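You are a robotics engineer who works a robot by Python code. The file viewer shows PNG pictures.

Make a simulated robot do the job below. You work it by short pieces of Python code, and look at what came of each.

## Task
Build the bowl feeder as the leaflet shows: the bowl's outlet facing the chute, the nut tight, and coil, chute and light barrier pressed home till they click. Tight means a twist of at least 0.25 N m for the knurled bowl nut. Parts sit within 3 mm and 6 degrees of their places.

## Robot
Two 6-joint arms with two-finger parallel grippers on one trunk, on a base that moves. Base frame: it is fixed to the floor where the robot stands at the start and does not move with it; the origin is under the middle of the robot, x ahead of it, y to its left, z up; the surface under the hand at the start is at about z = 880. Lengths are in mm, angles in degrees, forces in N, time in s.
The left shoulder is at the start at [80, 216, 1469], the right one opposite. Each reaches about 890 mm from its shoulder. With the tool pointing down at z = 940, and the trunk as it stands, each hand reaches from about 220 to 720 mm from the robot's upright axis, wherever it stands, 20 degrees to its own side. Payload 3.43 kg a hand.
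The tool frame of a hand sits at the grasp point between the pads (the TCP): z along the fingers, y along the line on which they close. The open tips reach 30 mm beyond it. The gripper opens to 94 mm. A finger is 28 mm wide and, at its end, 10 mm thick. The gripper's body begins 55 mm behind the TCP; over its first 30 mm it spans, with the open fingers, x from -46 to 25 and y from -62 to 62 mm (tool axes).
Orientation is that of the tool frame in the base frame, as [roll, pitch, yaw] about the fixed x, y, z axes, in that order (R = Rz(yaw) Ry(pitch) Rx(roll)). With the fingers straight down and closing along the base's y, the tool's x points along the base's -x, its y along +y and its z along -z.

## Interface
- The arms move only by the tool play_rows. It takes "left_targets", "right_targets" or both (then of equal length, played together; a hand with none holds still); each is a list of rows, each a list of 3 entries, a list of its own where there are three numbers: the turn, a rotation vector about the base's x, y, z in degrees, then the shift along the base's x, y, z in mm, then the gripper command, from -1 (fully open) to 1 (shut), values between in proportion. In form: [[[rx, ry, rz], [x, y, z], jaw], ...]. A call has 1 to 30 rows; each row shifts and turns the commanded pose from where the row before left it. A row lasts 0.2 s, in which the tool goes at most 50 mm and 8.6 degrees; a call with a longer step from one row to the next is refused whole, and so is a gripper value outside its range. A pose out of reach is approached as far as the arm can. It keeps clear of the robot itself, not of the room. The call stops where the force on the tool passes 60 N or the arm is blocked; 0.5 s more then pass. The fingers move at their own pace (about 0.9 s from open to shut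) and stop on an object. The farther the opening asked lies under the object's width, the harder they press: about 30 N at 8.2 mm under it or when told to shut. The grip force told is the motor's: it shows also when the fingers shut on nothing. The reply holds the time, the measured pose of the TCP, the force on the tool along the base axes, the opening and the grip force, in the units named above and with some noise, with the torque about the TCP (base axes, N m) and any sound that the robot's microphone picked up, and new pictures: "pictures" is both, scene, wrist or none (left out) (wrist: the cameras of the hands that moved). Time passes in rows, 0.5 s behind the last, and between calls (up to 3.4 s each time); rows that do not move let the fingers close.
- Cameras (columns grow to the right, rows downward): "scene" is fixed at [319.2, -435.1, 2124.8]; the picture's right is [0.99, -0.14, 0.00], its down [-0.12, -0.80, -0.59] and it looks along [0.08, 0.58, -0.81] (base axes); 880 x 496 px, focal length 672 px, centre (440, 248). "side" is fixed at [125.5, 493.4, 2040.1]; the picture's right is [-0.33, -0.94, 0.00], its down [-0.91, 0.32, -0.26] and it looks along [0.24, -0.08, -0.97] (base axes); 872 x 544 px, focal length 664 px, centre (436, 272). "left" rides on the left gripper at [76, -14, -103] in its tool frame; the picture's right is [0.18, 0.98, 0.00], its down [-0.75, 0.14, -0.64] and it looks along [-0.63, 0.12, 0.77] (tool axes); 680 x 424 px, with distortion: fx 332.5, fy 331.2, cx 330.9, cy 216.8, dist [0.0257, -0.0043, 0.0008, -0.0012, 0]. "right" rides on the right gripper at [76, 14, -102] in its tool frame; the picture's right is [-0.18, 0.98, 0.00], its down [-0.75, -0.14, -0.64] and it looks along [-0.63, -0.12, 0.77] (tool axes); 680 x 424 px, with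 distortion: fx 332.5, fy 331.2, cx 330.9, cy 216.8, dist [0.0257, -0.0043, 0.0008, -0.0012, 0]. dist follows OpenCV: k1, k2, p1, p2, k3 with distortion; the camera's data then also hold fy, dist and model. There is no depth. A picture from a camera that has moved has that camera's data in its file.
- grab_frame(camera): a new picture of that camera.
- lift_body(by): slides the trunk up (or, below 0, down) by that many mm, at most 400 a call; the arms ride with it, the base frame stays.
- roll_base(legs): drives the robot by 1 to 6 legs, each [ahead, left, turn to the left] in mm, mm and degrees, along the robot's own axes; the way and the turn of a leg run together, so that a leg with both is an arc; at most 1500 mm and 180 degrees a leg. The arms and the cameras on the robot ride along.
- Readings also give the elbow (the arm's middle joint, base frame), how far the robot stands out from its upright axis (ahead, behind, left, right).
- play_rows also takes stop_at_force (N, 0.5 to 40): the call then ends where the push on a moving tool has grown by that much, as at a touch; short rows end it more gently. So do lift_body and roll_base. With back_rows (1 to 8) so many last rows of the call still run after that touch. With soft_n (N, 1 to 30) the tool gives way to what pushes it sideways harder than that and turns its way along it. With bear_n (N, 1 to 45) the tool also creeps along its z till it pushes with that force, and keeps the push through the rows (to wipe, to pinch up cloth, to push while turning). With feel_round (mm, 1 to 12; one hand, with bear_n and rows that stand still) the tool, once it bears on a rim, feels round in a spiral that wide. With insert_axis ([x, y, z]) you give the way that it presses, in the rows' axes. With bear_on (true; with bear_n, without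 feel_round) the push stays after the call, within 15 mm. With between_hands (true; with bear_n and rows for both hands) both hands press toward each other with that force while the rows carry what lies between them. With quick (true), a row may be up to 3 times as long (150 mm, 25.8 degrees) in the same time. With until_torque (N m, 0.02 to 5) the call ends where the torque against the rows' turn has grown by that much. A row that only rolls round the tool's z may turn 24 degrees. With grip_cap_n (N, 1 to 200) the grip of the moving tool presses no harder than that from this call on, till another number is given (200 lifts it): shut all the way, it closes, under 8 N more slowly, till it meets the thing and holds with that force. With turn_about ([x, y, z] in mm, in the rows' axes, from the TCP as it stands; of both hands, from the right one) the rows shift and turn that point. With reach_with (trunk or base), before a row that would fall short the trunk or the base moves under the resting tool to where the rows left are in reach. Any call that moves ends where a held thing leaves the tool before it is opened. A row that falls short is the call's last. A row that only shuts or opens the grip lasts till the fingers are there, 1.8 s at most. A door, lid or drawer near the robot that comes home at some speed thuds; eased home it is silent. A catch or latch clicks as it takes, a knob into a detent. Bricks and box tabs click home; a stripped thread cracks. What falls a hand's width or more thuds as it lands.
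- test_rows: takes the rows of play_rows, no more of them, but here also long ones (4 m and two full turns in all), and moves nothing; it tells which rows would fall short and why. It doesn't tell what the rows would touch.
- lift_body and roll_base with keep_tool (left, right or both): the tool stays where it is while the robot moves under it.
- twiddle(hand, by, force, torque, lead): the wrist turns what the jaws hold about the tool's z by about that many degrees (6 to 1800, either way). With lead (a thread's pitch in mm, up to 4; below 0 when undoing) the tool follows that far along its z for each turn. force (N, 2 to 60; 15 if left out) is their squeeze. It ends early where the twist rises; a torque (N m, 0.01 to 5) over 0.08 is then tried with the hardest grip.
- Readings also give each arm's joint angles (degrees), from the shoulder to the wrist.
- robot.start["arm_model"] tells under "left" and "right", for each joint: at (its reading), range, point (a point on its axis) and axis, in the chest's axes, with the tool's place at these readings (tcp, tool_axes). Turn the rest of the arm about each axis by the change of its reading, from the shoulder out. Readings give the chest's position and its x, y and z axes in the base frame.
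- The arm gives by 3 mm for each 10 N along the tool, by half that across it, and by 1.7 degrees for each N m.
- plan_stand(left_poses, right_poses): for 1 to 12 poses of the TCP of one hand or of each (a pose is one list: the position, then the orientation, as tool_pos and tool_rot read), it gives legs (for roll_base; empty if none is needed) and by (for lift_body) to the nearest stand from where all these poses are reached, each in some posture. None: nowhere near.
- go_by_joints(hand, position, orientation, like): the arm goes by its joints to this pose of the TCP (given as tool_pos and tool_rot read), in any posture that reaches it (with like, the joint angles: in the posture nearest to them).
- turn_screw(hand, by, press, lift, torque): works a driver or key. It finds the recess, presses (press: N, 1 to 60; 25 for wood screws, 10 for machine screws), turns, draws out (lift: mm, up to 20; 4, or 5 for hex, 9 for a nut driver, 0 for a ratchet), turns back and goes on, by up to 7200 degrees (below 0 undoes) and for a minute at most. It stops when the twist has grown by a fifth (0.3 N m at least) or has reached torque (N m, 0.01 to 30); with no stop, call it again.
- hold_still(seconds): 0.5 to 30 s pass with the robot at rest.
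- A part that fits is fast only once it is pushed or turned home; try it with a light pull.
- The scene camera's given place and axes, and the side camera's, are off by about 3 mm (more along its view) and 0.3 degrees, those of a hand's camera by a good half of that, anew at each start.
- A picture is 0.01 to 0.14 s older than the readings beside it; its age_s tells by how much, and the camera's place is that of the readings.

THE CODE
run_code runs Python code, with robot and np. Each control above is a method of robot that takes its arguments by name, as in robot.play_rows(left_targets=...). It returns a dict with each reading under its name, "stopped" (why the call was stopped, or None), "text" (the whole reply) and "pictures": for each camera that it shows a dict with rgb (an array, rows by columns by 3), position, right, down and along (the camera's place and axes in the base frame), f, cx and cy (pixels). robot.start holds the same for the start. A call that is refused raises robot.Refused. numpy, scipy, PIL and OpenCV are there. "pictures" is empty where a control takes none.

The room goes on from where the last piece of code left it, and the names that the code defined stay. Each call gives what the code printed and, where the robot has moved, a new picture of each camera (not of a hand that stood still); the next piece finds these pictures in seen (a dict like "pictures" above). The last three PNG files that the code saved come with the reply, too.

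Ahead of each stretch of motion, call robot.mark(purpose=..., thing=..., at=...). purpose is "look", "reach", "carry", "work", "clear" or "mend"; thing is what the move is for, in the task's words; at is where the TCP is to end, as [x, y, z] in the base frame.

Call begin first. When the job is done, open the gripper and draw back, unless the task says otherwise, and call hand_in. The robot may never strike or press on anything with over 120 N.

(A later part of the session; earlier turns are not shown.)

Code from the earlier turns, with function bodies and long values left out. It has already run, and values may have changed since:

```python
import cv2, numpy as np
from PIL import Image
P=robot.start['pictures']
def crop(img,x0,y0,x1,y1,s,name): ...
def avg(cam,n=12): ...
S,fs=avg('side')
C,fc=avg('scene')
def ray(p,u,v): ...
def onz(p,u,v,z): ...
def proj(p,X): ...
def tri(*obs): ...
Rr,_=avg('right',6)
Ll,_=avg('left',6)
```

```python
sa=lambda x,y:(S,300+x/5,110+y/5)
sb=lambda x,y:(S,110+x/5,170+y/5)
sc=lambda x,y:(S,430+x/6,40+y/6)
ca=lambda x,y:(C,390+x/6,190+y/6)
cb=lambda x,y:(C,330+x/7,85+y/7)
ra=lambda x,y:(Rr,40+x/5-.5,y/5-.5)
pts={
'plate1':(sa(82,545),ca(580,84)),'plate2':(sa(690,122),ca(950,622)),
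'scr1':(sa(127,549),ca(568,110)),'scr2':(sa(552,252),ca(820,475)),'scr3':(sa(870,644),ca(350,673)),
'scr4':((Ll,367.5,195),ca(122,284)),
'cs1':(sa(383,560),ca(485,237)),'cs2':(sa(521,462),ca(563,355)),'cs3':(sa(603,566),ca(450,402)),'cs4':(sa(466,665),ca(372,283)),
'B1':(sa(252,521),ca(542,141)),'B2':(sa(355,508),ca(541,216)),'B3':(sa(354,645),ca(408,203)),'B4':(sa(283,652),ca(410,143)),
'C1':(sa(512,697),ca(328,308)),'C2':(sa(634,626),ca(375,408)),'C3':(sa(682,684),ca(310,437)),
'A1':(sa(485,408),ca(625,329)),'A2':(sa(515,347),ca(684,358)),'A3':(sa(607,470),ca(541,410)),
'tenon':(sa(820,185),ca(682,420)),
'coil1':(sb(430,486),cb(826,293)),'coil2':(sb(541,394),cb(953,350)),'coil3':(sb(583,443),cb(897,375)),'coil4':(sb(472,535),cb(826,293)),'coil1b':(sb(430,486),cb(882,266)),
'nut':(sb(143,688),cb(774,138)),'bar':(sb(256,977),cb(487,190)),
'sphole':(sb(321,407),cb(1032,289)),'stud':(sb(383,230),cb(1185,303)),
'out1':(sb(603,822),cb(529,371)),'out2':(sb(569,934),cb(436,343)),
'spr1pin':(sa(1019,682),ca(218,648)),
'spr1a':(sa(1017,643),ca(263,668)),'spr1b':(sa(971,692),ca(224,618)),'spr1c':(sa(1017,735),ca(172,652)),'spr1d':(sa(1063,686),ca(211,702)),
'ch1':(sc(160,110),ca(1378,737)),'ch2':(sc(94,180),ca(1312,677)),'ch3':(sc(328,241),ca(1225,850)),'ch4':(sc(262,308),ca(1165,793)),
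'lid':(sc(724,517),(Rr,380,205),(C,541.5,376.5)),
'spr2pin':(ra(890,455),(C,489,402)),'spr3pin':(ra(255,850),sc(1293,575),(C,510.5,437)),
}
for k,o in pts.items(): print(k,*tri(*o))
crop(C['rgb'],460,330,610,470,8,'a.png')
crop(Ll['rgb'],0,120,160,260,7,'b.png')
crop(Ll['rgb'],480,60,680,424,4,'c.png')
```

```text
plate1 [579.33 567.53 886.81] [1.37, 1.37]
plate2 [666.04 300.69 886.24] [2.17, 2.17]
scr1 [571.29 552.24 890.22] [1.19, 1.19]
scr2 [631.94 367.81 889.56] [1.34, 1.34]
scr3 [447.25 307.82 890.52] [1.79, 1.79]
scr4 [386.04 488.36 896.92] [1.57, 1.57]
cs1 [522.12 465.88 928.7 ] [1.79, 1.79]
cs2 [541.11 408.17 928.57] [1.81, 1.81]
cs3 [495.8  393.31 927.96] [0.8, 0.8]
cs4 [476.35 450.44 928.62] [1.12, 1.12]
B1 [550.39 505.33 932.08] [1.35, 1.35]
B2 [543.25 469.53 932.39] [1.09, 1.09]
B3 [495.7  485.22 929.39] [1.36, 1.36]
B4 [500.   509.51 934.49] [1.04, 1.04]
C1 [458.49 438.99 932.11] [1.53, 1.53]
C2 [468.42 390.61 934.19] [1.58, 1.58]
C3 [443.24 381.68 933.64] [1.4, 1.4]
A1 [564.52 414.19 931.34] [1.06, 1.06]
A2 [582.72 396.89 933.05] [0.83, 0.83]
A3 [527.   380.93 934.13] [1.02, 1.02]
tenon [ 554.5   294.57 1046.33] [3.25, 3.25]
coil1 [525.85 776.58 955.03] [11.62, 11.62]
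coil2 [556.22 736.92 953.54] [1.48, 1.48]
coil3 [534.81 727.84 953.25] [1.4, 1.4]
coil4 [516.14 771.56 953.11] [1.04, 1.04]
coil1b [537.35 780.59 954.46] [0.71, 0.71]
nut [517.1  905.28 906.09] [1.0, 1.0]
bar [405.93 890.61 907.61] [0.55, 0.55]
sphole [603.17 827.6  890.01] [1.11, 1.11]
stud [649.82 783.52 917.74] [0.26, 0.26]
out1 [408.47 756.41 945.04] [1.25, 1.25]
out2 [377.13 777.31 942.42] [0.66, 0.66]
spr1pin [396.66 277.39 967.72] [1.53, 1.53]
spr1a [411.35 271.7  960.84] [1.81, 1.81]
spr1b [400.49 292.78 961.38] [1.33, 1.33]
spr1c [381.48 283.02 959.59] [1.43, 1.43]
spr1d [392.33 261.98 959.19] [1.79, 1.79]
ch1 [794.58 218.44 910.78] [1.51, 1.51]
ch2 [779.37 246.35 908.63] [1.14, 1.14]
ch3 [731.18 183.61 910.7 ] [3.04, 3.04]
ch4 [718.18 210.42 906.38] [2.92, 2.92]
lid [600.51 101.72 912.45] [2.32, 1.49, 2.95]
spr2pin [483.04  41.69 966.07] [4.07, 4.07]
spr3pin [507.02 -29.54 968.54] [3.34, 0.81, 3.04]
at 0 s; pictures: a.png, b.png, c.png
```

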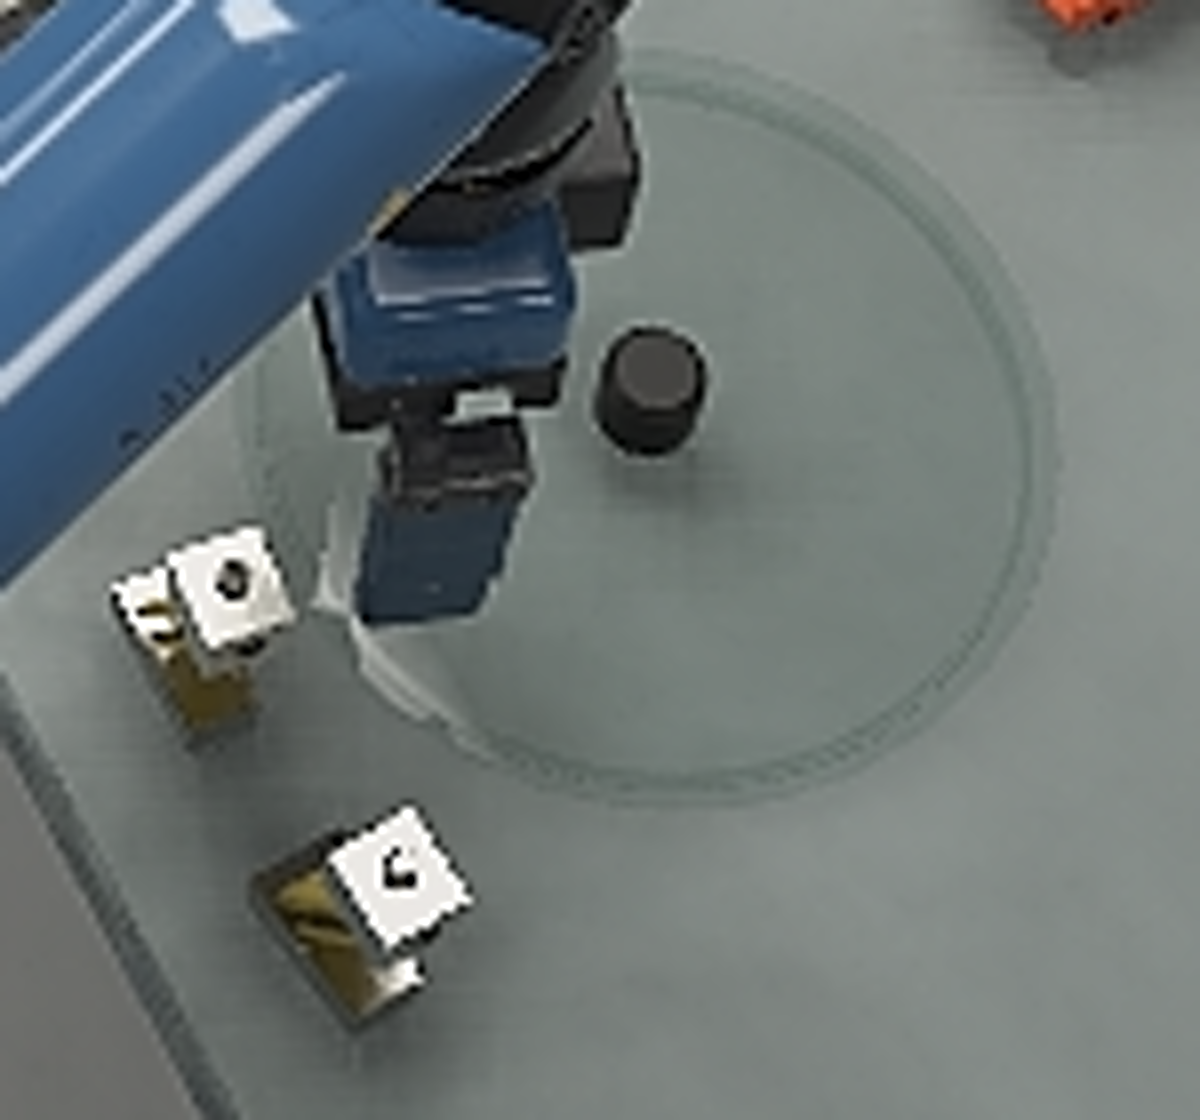

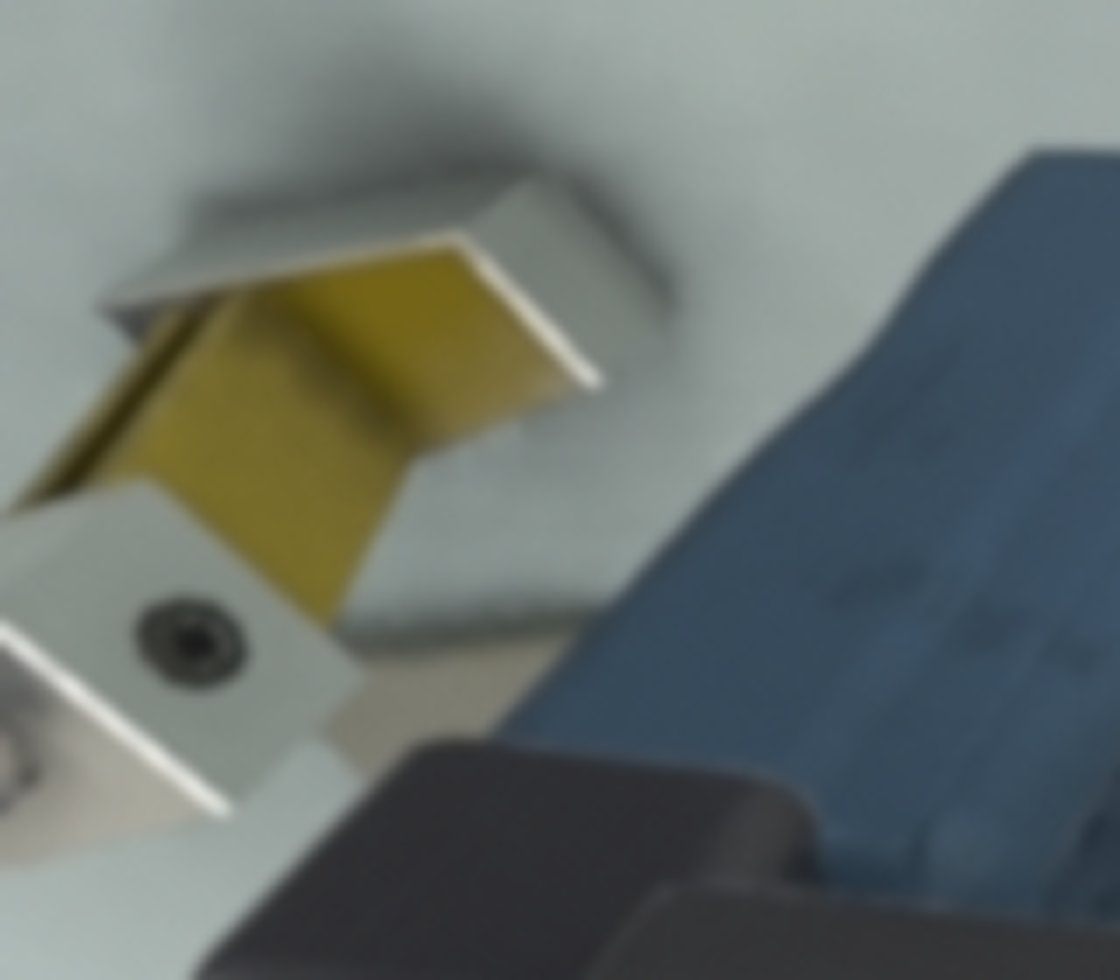

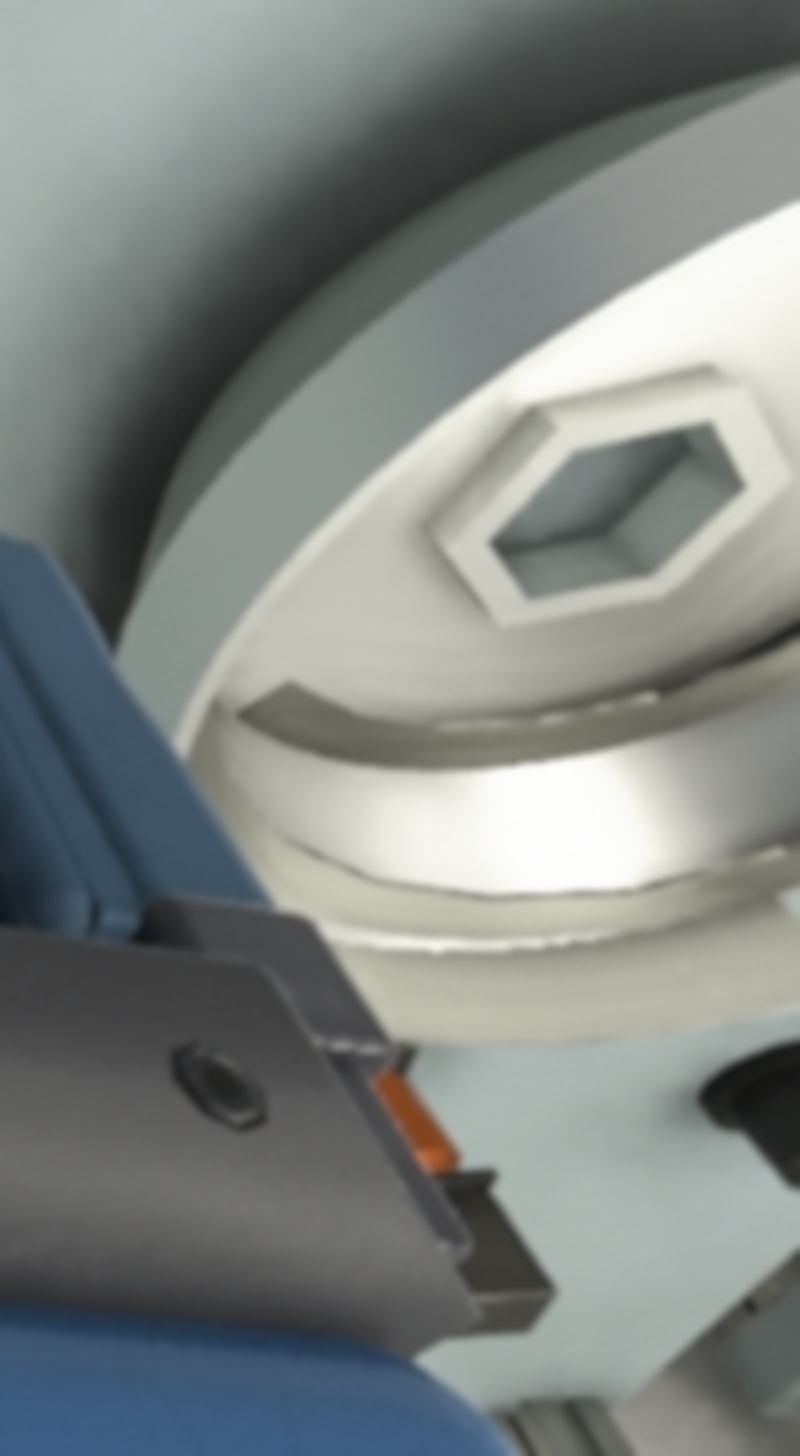

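```python
from scipy.spatial.transform import Rotation as Rot
from scipy.optimize import least_squares
AM=robot.start['arm_model']
def fk(h,q):
    m=AM[h];R=np.eye(3);t=np.zeros(3);ps=[]
    for i in range(7):
        p=np.array(m['point'][i]);ps.append(R@p+t)
        if i==2: continue
        Ri=Rot.from_rotvec(np.array(m['axis'][i])*np.radians(q[i]-m['at'][i])).as_matrix()
        t=R@(p-Ri@p)+t;R=R@Ri
    return R@np.array(m['tcp'])+t,R@np.array(m['tool_axes']).T,ps
for q2 in range(-30,91,10):
    p,R,_=fk('left',[0,q2,0,114.5-q2,0,-114.5,0]);print(q2,'r',round(p[0]-80),'zmax',round(p[2]+1508),R[:,2])
for q2 in range(30,91,10):
    p,R,_=fk('left',[0,q2,0,25,0,-25-q2,0]);print(q2,'far r',round(p[0]-80),'z',round(p[2]+1508))
print('edge',onz(S,222,491,880),onz(S,675,153,880),onz(C,312,139,880),onz(C,500,494,880))
for z in (150,250,350): print('base front',z,onz(S,500,410,z),onz(S,520,440,z))
print('leaf',tri((S,171,99),(C,548.7,74.5)),tri((S,270,231),(C,483,176.5)),tri((S,450,105.5),(C,578,307)))
print('legs',onz(S,318,450,0),onz(S,285,475,0),onz(S,587,243,0),onz(C,365,315,0),onz(C,352,290,0))
# top-down mosaic
def ortho(p,x0,x1,y0,y1,z,s):
    xs=np.arange(x1,x0,-1/s);ys=np.arange(y1,y0,-1/s)
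    X,Y=np.meshgrid(xs,ys,indexing='ij')
    uv=proj(p,np.stack([X.ravel(),Y.ravel(),np.full(X.size,z)],1)).reshape(*X.shape,2).astype(np.float32)
    if 'dist' not in p: uv-=.5
    return cv2.remap(p['rgb'],uv[...,0],uv[...,1],cv2.INTER_CUBIC)
A=tri((S,171,99),(C,548.7,74.5))[0];B=tri((S,270,231),(C,483,176.5))[0];D=tri((S,450,105.5),(C,578,307))[0]
def leaf(p,s=4):
    w=np.linalg.norm(D-B);h=np.linalg.norm(A-B)
    U,V=np.meshgrid(np.arange(0,w,1/s)/w,np.arange(0,h,1/s)/h)
    X=A+U[...,None]*(D-B)+V[...,None]*(B-A)
    uv=proj(p,X.reshape(-1,3)).reshape(*U.shape,2).astype(np.float32)
    return cv2.remap(p['rgb'],uv[...,0],uv[...,1],cv2.INTER_LANCZOS4)
LA,LB,LD=A,B,D
Image.fromarray(leaf(S)).save('a.png')
```

```text
-30 r 155 zmax 1069 [ 0.  0. -1.]
-20 r 215 zmax 1048 [ 0.  0. -1.]
-10 r 278 zmax 1038 [ 0.  0. -1.]
0 r 341 zmax 1039 [ 0.  0. -1.]
10 r 403 zmax 1051 [ 0.  0. -1.]
20 r 463 zmax 1073 [ 0.  0. -1.]
30 r 517 zmax 1106 [ 0.  0. -1.]
40 r 565 zmax 1147 [ 0.  0. -1.]
50 r 606 zmax 1197 [ 0.  0. -1.]
60 r 636 zmax 1252 [ 0.  0. -1.]
70 r 657 zmax 1312 [ 0.  0. -1.]
80 r 667 zmax 1375 [ 0.  0. -1.]
90 r 666 zmax 1438 [ 0.  0. -1.]
30 far r 452 z 795
40 far r 533 z 882
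50 far r 598 z 981
60 far r 645 z 1090
70 far r 673 z 1205
80 far r 679 z 1323
90 far r 666 z 1441
edge [176.23 852.42 880.  ] [ 487.41 -112.18  880.  ] [171.64 852.84 880.  ] [ 477.65 -100.16  880.  ]
base front 150 [162.8  291.41 150.  ] [ 68.65 267.76 150.  ]
base front 250 [160.82 302.09 250.  ] [ 71.66 279.7  250.  ]
base front 350 [158.85 312.78 350.  ] [ 74.66 291.64 350.  ]
leaf (array([ 728.84,  701.75, 1148.18]), [1.33, 1.33]) (array([585.58, 654.32, 887.48]), [0.44, 0.44]) (array([719.31, 258.82, 884.33]), [0.0, 0.0])
legs [233.81 826.62   0.  ] [197.47 938.54   0.  ] [ 567.27 -173.83    0.  ] [228.09 832.61   0.  ] [188.59 947.14   0.  ]
at 0 s; pictures: a.png
```

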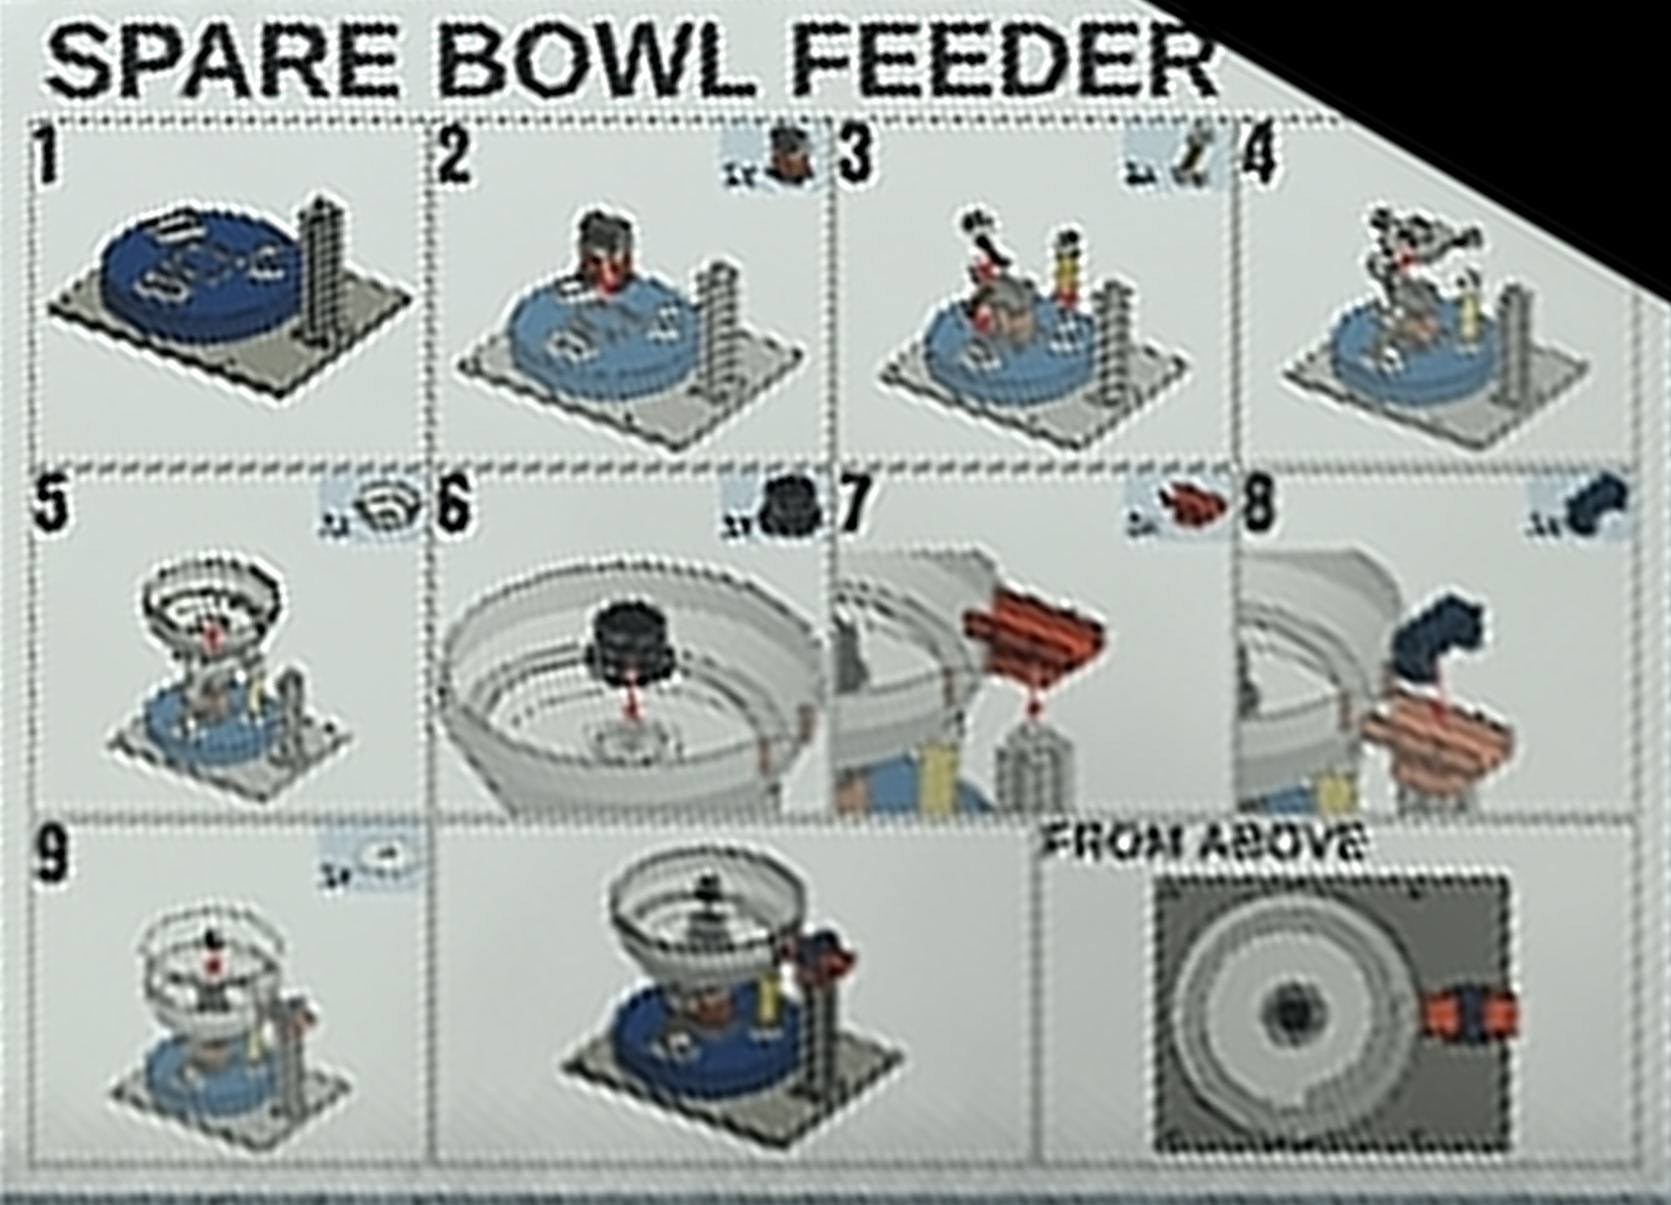

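```python
for uv in [(650,330),(690,340),(600,345),(520,385),(505,430),(600,520)]:
    print(uv,onz(S,*uv,150),onz(S,*uv,300))
for uv in [(135,378),(255,435),(175,315),(300,428)]:
    print('rod',uv,onz(C,*uv,0),onz(C,*uv,300))
crop(C['rgb'],60,200,440,496,3,'a.png')
crop(S['rgb'],480,280,872,544,3,'b.png')
print(robot.plan_stand(left_poses=[[536,754,965,180,0,113],[509,429,1110,180,0,110],[650,783,922,180,0,180],[517,905,915,180,0,180],[335,685,920,180,0,180]],right_poses=[[483,42,965,180,0,180],[507,-30,965,180,0,180],[556,387,1025,180,0,228],[756,215,920,180,0,205]]))
```

```text
(650, 330) [ 232.74 -195.78  150.  ] [ 224.23 -141.09  300.  ]
(690, 340) [ 168.54 -292.38  150.  ] [ 165.12 -230.02  300.  ]
(600, 345) [239.82 -42.99 150.  ] [230.74  -0.42 300.  ]
(520, 385) [209.02 213.91 150.  ] [202.39 236.09 300.  ]
(505, 430) [107.36 297.4  150.  ] [108.8  312.95 300.  ]
(600, 520) [-195.83  139.69  150.  ] [-170.33  167.76  300.  ]
rod (135, 378) [-571.01  697.97    0.  ] [-445.32  537.99  300.  ]
rod (255, 435) [-161.26  435.36    0.  ] [-93.42 312.46 300.  ]
rod (175, 315) [-456.55  932.52    0.  ] [-347.02  739.43  300.  ]
rod (300, 428) [-16.04 437.95   0.  ] [ 31.29 314.68 300.  ]
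{'stopped': None, 'text': 'legs: None\nby: None', 'legs': None, 'by': None, 'pictures': {}}
at 0 s; pictures: scene, side, a.png, b.png
```

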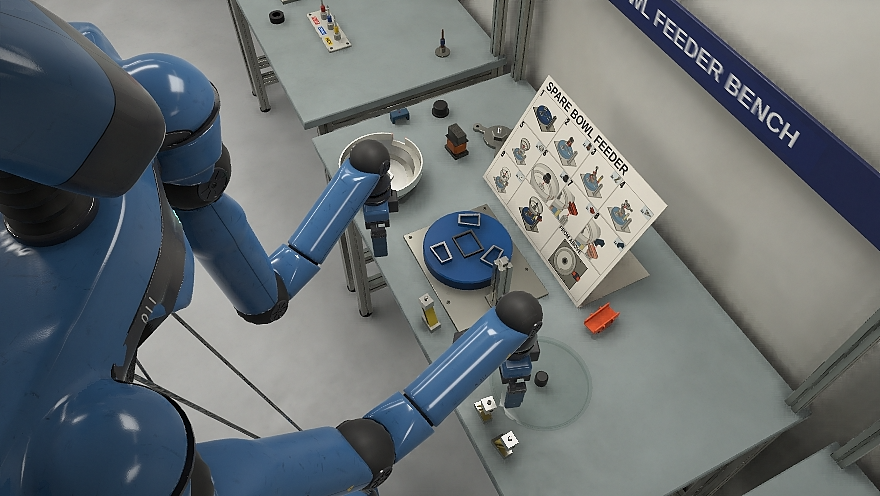

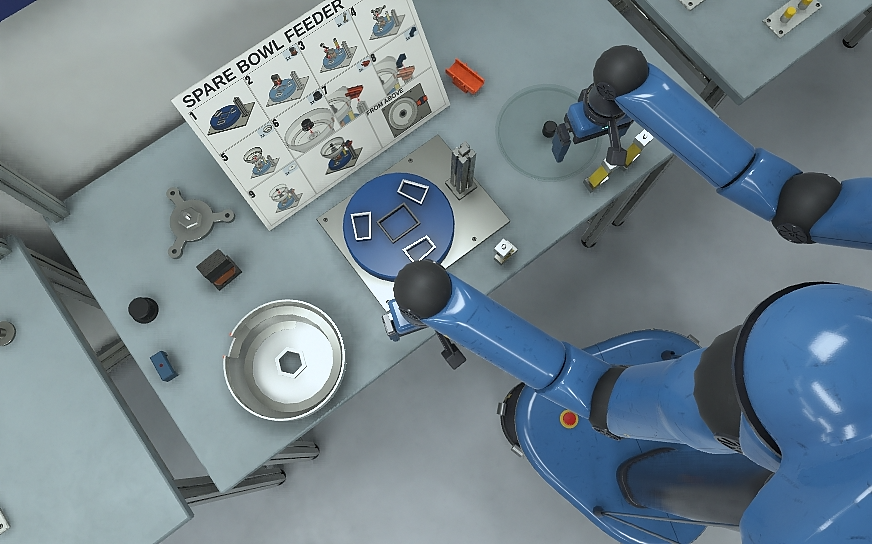

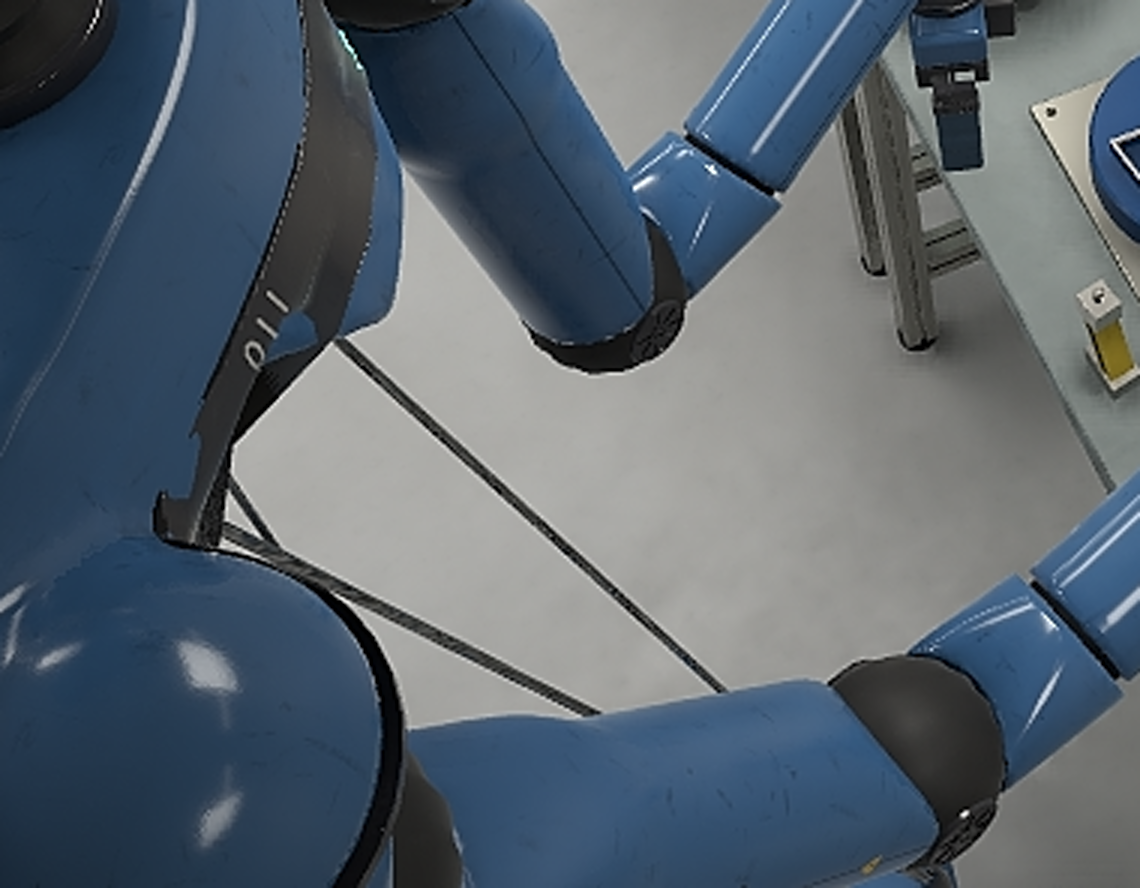

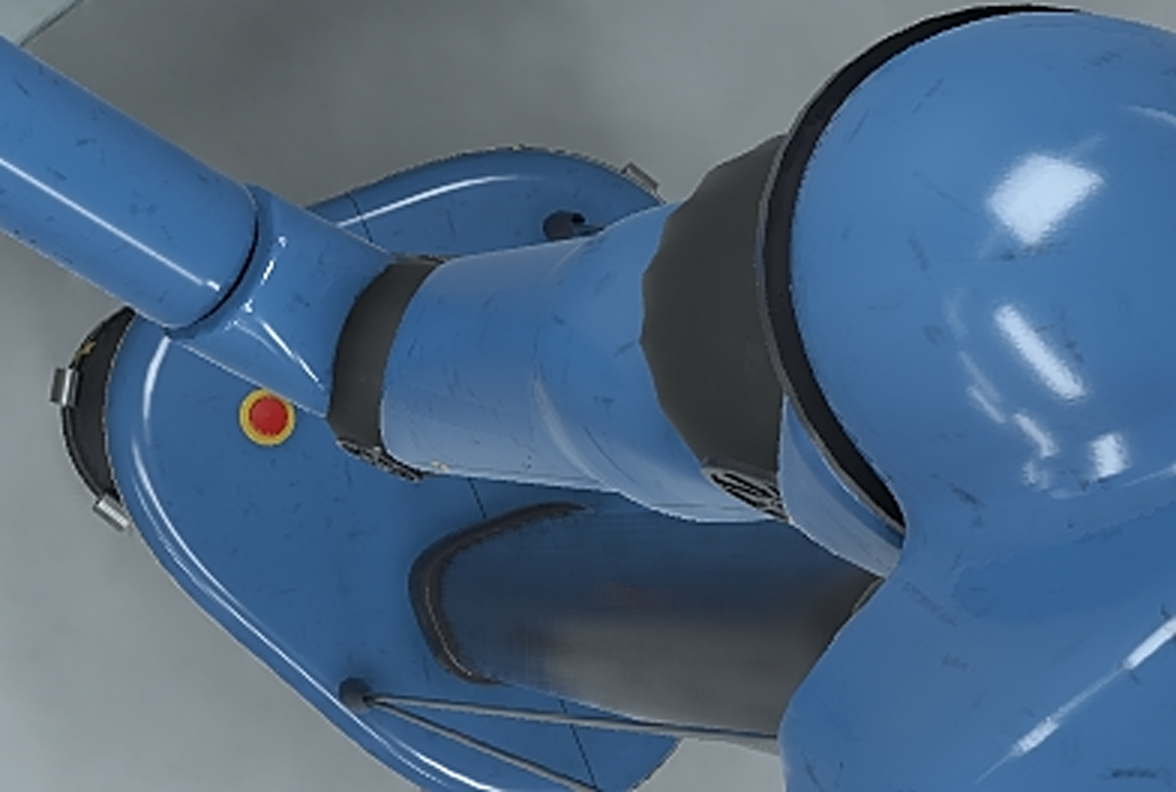

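```python
def Rz(a): return Rot.from_euler('z',a,degrees=True).as_matrix()
def Rdown(psi): return Rz(psi)@np.diag([-1.,1,-1])
def ik(h,pos,R,base,zc,q0):
    Rb=Rz(base[2]);p=Rb.T@(np.array(pos,float)-[base[0],base[1],zc]);Rc=Rb.T@R
    def f(q):
        a,b,_=fk(h,q);return np.r_[a-p,200*Rot.from_matrix(b@Rc.T).as_rotvec(),q[2]]
    s=least_squares(f,q0);return s.x,np.linalg.norm(s.fun),[Rb@x+[base[0],base[1],zc] for x in fk(h,s.x)[2]]
def arcM(th):
    t=np.radians(th)
    return np.eye(2) if abs(t)<1e-6 else np.array([[np.sin(t),-(1-np.cos(t))],[1-np.cos(t),np.sin(t)]])/t
leg=np.linalg.solve(arcM(18),[56,513]);print(leg)
q=AM['right']['at']
for s in np.linspace(0,1,9):
    b=np.r_[arcM(18*s)@(leg*s),18*s]
    q,e,ps=ik('right',[525,81.5,1038],Rdown(0),b,1508,q);print(b,q,round(e,2),ps[3],(Rz(b[2])@[320,448,0])[:2]+b[:2])
```

```text
[136.12 499.98]
[0. 0. 0.] [ -33.72   30.7     0.     70.9     0.   -101.6    33.72] 0.0 [ 260.15  -95.39 1215.48] [320. 448.]
[15.78 62.82  2.25] [ -26.51   21.29   -0.     86.      0.   -107.3    28.76] 0.0 [ 249.62  -69.74 1183.98] [317.95 523.03]
[ 29.09 126.2    4.5 ] [ -17.83   13.71    0.     97.09    0.   -110.8    22.33] 0.0 [ 238.3   -36.35 1164.88] [312.95 597.93]
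[ 39.9  190.06   6.75] [  -7.45    7.73    0.    105.07   -0.   -112.81   14.2 ] 0.0 [ 227.35    6.11 1154.05] [305.02 672.57]
[ 48.19 254.3    9.  ] [   4.64    3.62    0.    110.17   -0.   -113.79    4.36] 0.0 [ 220.4    58.2  1148.82] [294.16 746.84]
[ 53.95 318.81  11.25] [  17.96    1.77   -0.    112.35   -0.01 -114.12   -6.72] 0.0 [ 222.14  117.1  1147.07] [280.4  820.63]
[ 57.18 383.49  13.5 ] [  31.56    2.43   -0.    111.58   -0.01 -114.01  -18.07] 0.0 [ 234.89  176.07 1147.65] [263.75 893.82]
[ 57.86 448.26  15.75] [  44.33    5.51   -0.    107.87   -0.01 -113.39  -28.59] 0.0 [ 256.14  227.95 1150.99] [244.24 966.3 ]
[ 56. 513.  18.] [  55.55   10.65   -0.    101.28   -0.01 -111.92  -37.56] 0.0 [ 280.47  269.45 1158.83] [ 221.9  1037.96]
at 0 s; pictures: none, as the robot has not moved
```

```python
robot.mark(purpose='reach',thing='coil',at=[536,754,968])
r=robot.lift_body(by=38);print(r['text'])
r=robot.roll_base(legs=[[136,500,18]],keep_tool='right');print(r['text'])
last=r
```

```text
time: 1.1
left_tool_pos: [320.7, 448.3, 1035.8]
left_tool_rot: [179.9, 0.0, 180.0]
left_contact_force: [-0.6, 0.0, 0.3]
left_torque: [0.01, 0.01, -0.01]
left_width: 94.1
left_grasp_force: 0.0
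left_joint angles: [43.9, -1.2, 0.0, 115.8, -0.1, -114.5, -44.0]
left_elbow: [101.1, 233.3, 1145.1]
right_tool_pos: [525.5, 80.5, 1036.9]
right_tool_rot: [180.0, 0.1, 179.9]
right_contact_force: [0.7, 0.9, 0.1]
right_torque: [-0.01, -0.03, 0.01]
right_width: 93.9
right_grasp_force: 0.0
right_joint angles: [-33.7, 30.6, 0.0, 71.3, 0.0, -101.8, 33.7]
right_elbow: [262.3, -99.2, 1216.6]
trunk travel left (down, up): [-839.0, 1.0]
robot x, y, heading: [1.3, 1.7, -0.1]
stands out: [578.0, 332.0, 510.0, 312.0]
chest position: [0.1, -0.0, 1506.5]
chest axes: [[1.0, 0.0, -0.0005], [0.0, 1.0, -0.0002], [0.0005, 0.0002, 1.0]]
time: 11.9
left_tool_pos: [225.4, 1037.4, 1038.7]
left_tool_rot: [-180.0, 0.0, -162.4]
left_contact_force: [-0.1, 0.2, 0.1]
left_torque: [-0.01, 0.02, -0.01]
left_width: 94.1
left_grasp_force: 0.0
left_joint angles: [43.9, -1.2, 0.0, 115.8, -0.1, -114.6, -44.0]
left_elbow: [83.8, 770.4, 1144.4]
right_tool_pos: [521.1, 79.9, 1038.2]
right_tool_rot: [180.0, -0.1, 179.5]
right_contact_force: [-0.3, 0.3, 0.8]
right_torque: [-0.01, -0.03, 0.0]
right_width: 93.9
right_grasp_force: 0.1
right_joint angles: [55.5, 10.7, 0.0, 101.3, -0.2, -112.1, -37.6]
right_elbow: [277.8, 267.8, 1156.9]
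trunk travel left (down, up): [-839.0, 1.0]
robot x, y, heading: [51.8, 513.3, 17.9]
stands out: [375.0, 386.0, 510.0, 619.0]
chest position: [55.5, 513.7, 1506.7]
chest axes: [[0.9532, 0.3022, 0.0], [-0.3022, 0.9532, -0.0002], [0.0, 0.0002, 1.0]]
at 12 s; pictures: scene, right, left, side
```

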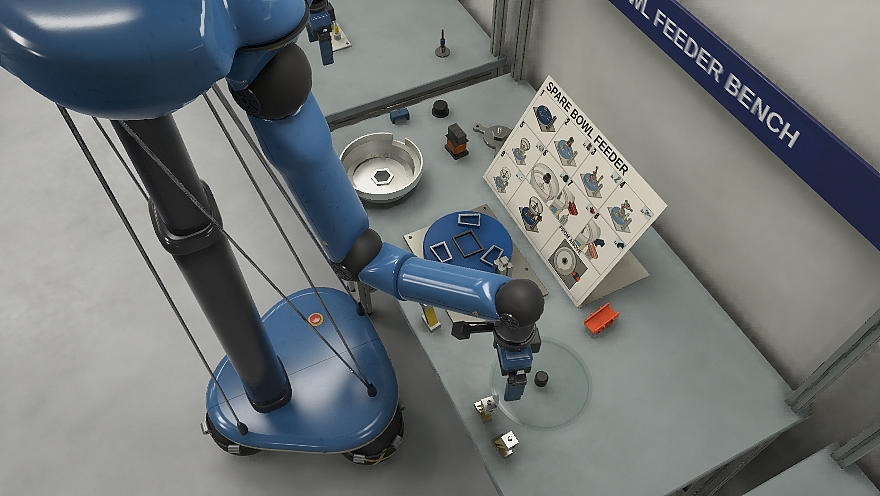

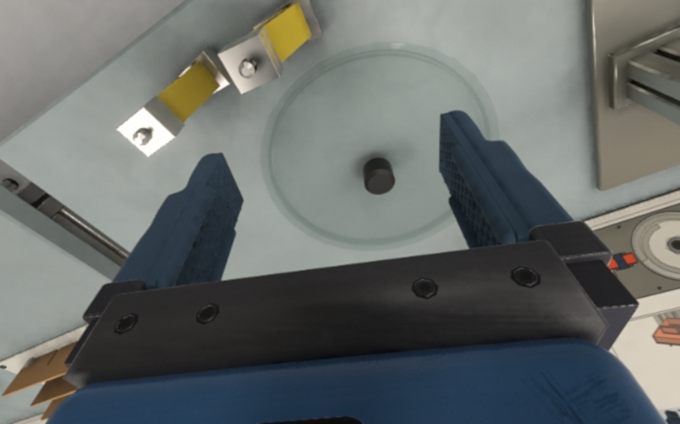

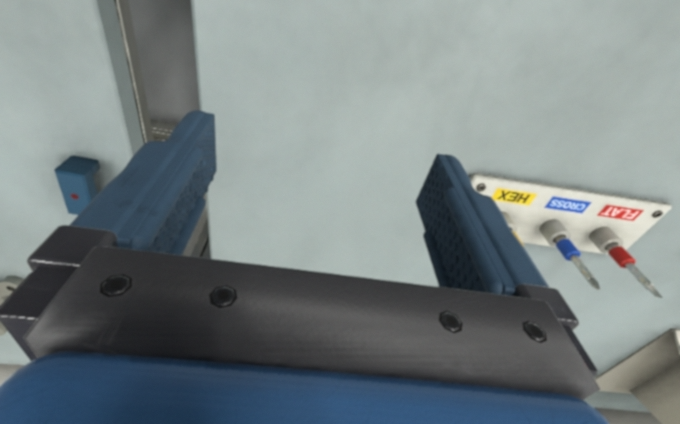

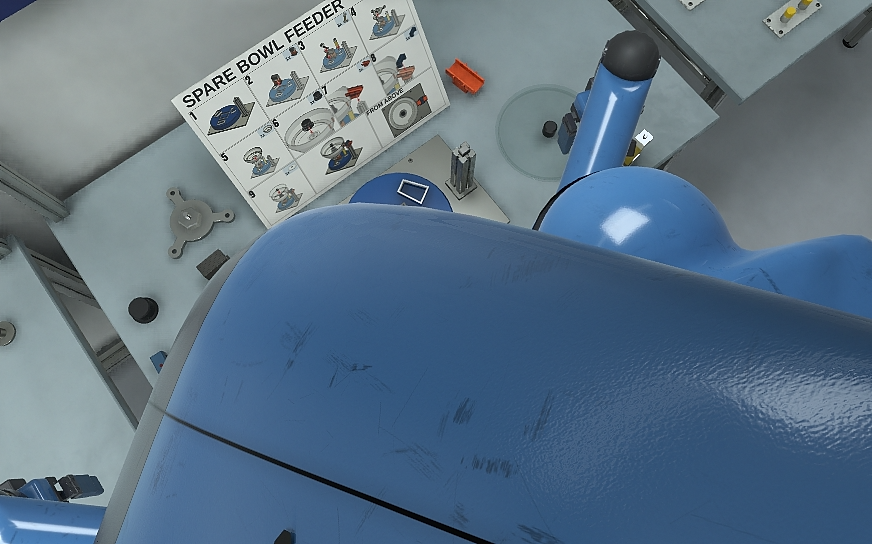

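```python
g=robot.grab_frame(camera='right');print(g.keys(),g.get('text'))
for i in range(4):
    g=robot.grab_frame(camera='right');p=g['pictures']['right'];print(p['position'],np.round(p['along'],4).tolist(),g.get('right_tool_pos'))
R2,_=avg('right',6);C2,_=avg('scene',10)
print(onz(Rr,380,205,912),onz(R2,380.5,181,912))
print(onz(*ra(890,455),970),onz(R2,245.5,69,970))
crop(C2['rgb'],325,115,445,215,10,'a.png')
crop(R2['rgb'],90,0,340,170,6,'b.png')
```

```text
dict_keys(['stopped', 'text', 'taken', 'pictures']) taken
[ 446.2   93.4 1139.6] [0.6277, -0.1244, -0.7684] None
[ 446.2   93.4 1139.6] [0.6277, -0.1244, -0.7684] None
[ 446.2   93.4 1139.6] [0.6277, -0.1244, -0.7684] None
[ 446.2   93.4 1139.6] [0.6277, -0.1244, -0.7684] None
[601.27 103.2  912.  ] [602.39 103.69 912.  ]
[486.09  43.61 970.  ] [485.54  43.55 970.  ]
at 12 s; pictures: a.png, b.png
```

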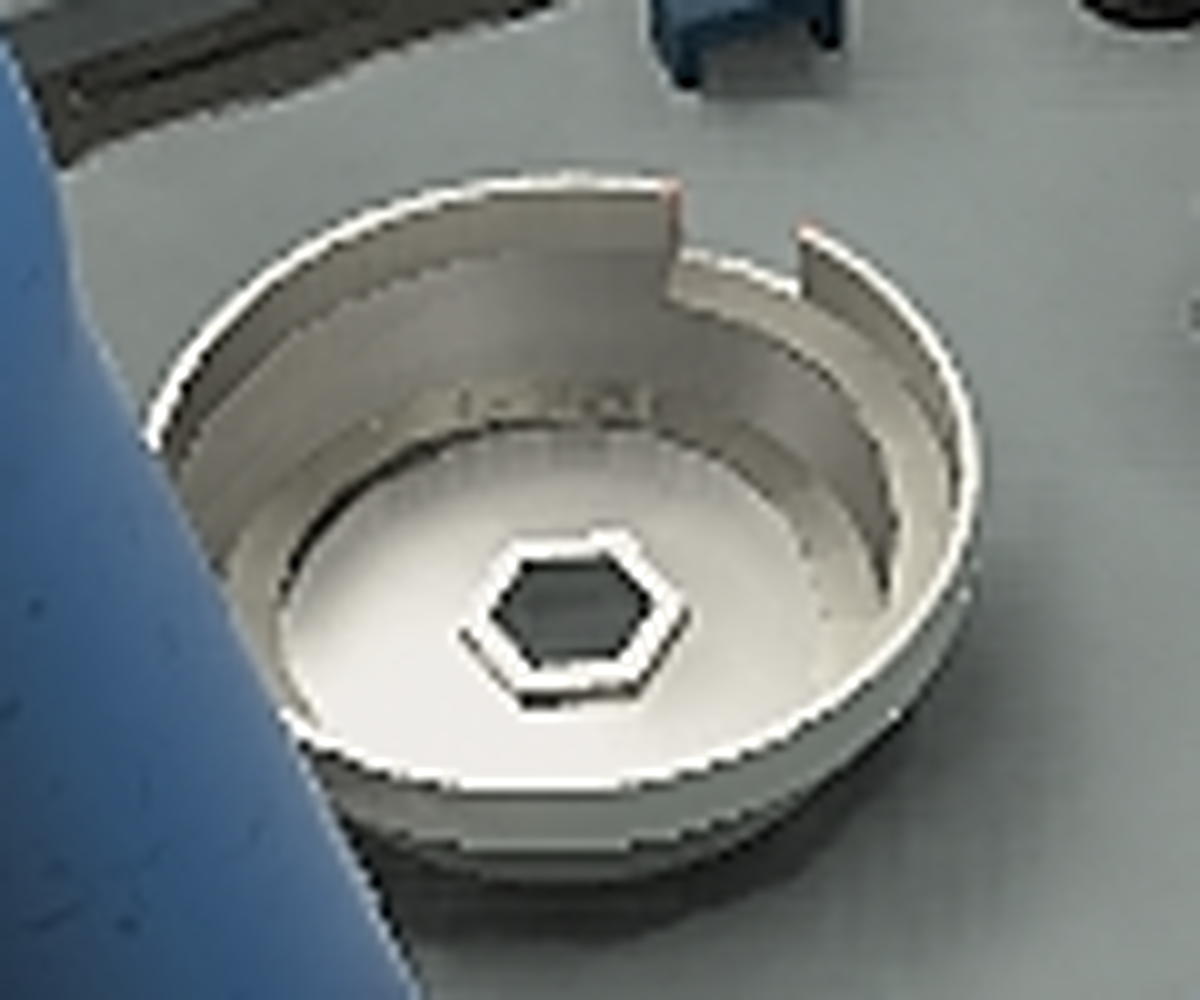

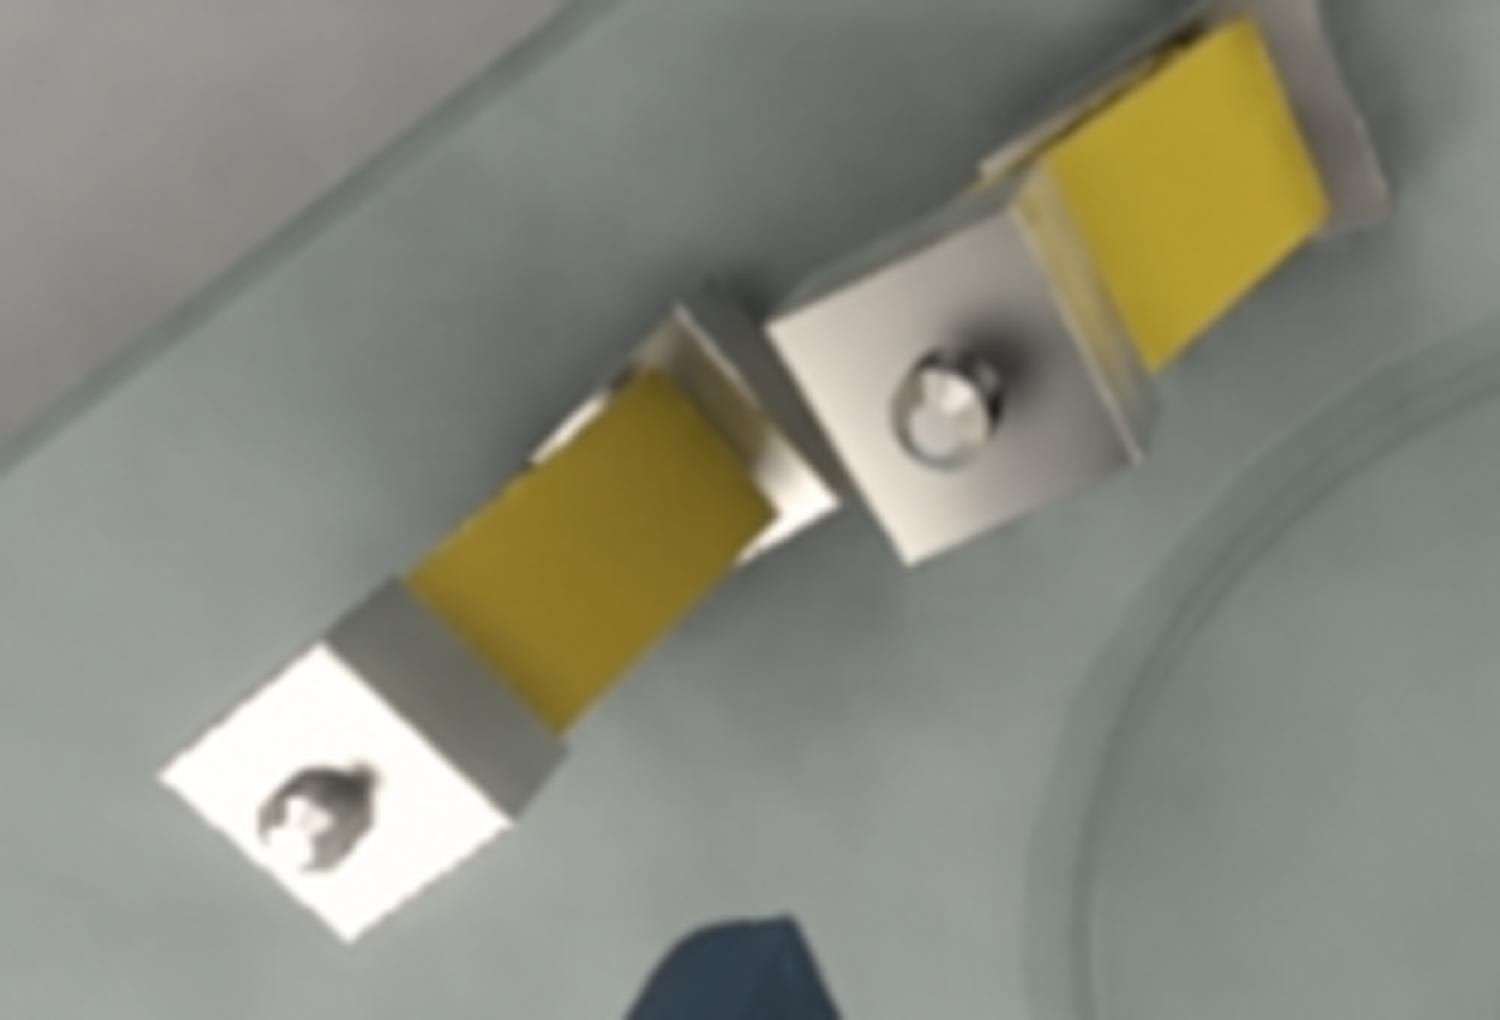

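```python
from scipy.spatial.transform import Slerp
from scipy.ndimage import gaussian_filter1d
JAW={'left':-1.,'right':-1.}
jw=lambda w: float(np.clip(1-2*w/94,-1,1))
def pose(h,r=None):
    r=r or last
    return np.array(r[h+'_tool_pos'],float),Rot.from_euler('xyz',r[h+'_tool_rot'],degrees=True).as_matrix()
def psi_of(R): return np.degrees(np.arctan2(-R[1,0],-R[0,0]))
def mkrows(h,wps,psi=None,w=None,v=40,blend=25,turn=(0,1),R1=None,n=None,jaw_at=0,start=None):
    p0,R0=start or pose(h)
    P_=[p0]+[np.array(x,float) for x in wps];pts=[P_[0]]
    for i in range(1,len(P_)-1):
        a,b,c=P_[i-1],P_[i],P_[i+1];la=np.linalg.norm(b-a);lc=np.linalg.norm(c-b)
        s=b+(a-b)*min(blend/la,.5);e=b+(c-b)*min(blend/lc,.5)
        pts+=[(1-t)**2*s+2*t*(1-t)*b+t*t*e for t in np.linspace(0,1,12)]
    pts.append(P_[-1]);pts=np.array(pts);L=np.r_[0,np.cumsum(np.linalg.norm(np.diff(pts,axis=0),axis=1))]
    ps0=psi_of(R0)
    if R1 is not None: psi=ps0+((psi_of(R1)-ps0+180)%360-180)
    if psi is not None:
        if R1 is None: R1=Rdown(psi)
        t0=Rot.from_matrix(R0@Rdown(ps0).T).as_rotvec();t1=Rot.from_matrix(R1@Rdown(psi).T).as_rotvec()
    def build(n):
        sp=np.minimum(np.minimum(np.arange(n)+.6,n-np.arange(n)-.4)/2.6,1);ss=np.cumsum(sp)/sp.sum()
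        rows=[];pp,Rp=p0,R0
        for s in ss:
            p=np.array([np.interp(s*L[-1],L,pts[:,k]) for k in range(3)])
            if psi is None: R=R0
            else:
                u=np.clip((s-turn[0])/(turn[1]-turn[0]),0,1)
                R=Rot.from_rotvec(t0+(t1-t0)*u).as_matrix()@Rdown(ps0+(psi-ps0)*u)
            j=JAW[h] if (w is None or s<jaw_at) else jw(w)
            rows.append([np.degrees(Rot.from_matrix(R@Rp.T).as_rotvec()).tolist(),(p-pp).tolist(),j]);pp,Rp=p,R
        return rows
    if n: return build(n)
    for n in range(2,90):
        rows=build(n)
        if max(np.linalg.norm(x[0]) for x in rows)<8.4 and max(np.linalg.norm(x[1]) for x in rows)<=v: return rows
def brief(r,h):
    p,R=pose(h,r)
    print(h,'t',r['time'],'pos',p,'psi %.1f'%psi_of(R),'tilt',np.degrees(R[:2,2]),'F',r[h+'_contact_force'],'T',r[h+'_torque'],'w',r[h+'_width'],'g',r[h+'_grasp_force'],'chest',r['chest position'][2],'q',r[h+'_joint angles'])
    ex={k:v for k,v in r.items() if k not in robot.start and k!='pictures'}
    if r['stopped'] or ex: print('   STOP:',r['stopped'],ex)
def play(h,rows,**kw):
    global last
    for i in range(0,len(rows),30):
        r=robot.play_rows(**{h+'_targets':rows[i:i+30]},**kw);last=r;JAW[h]=rows[min(i+29,len(rows)-1)][2];brief(r,h)
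        if r['stopped']: break
    return r
def test(h,rows): print(len(rows),'rows:',robot.test_rows(**{h+'_targets':rows[:30]})['text'])
def grip(h,w,n=1,**kw): return play(h,[[[0,0,0],[0,0,0],jw(w)]]*n,**kw)
rows=mkrows('left',[[500,790,1036],[536,754,1008]],psi=-66.6,w=56,v=45)
test('left',rows)
```

```text
13 rows: every row is in reach
at 12 s; pictures: scene, side
```

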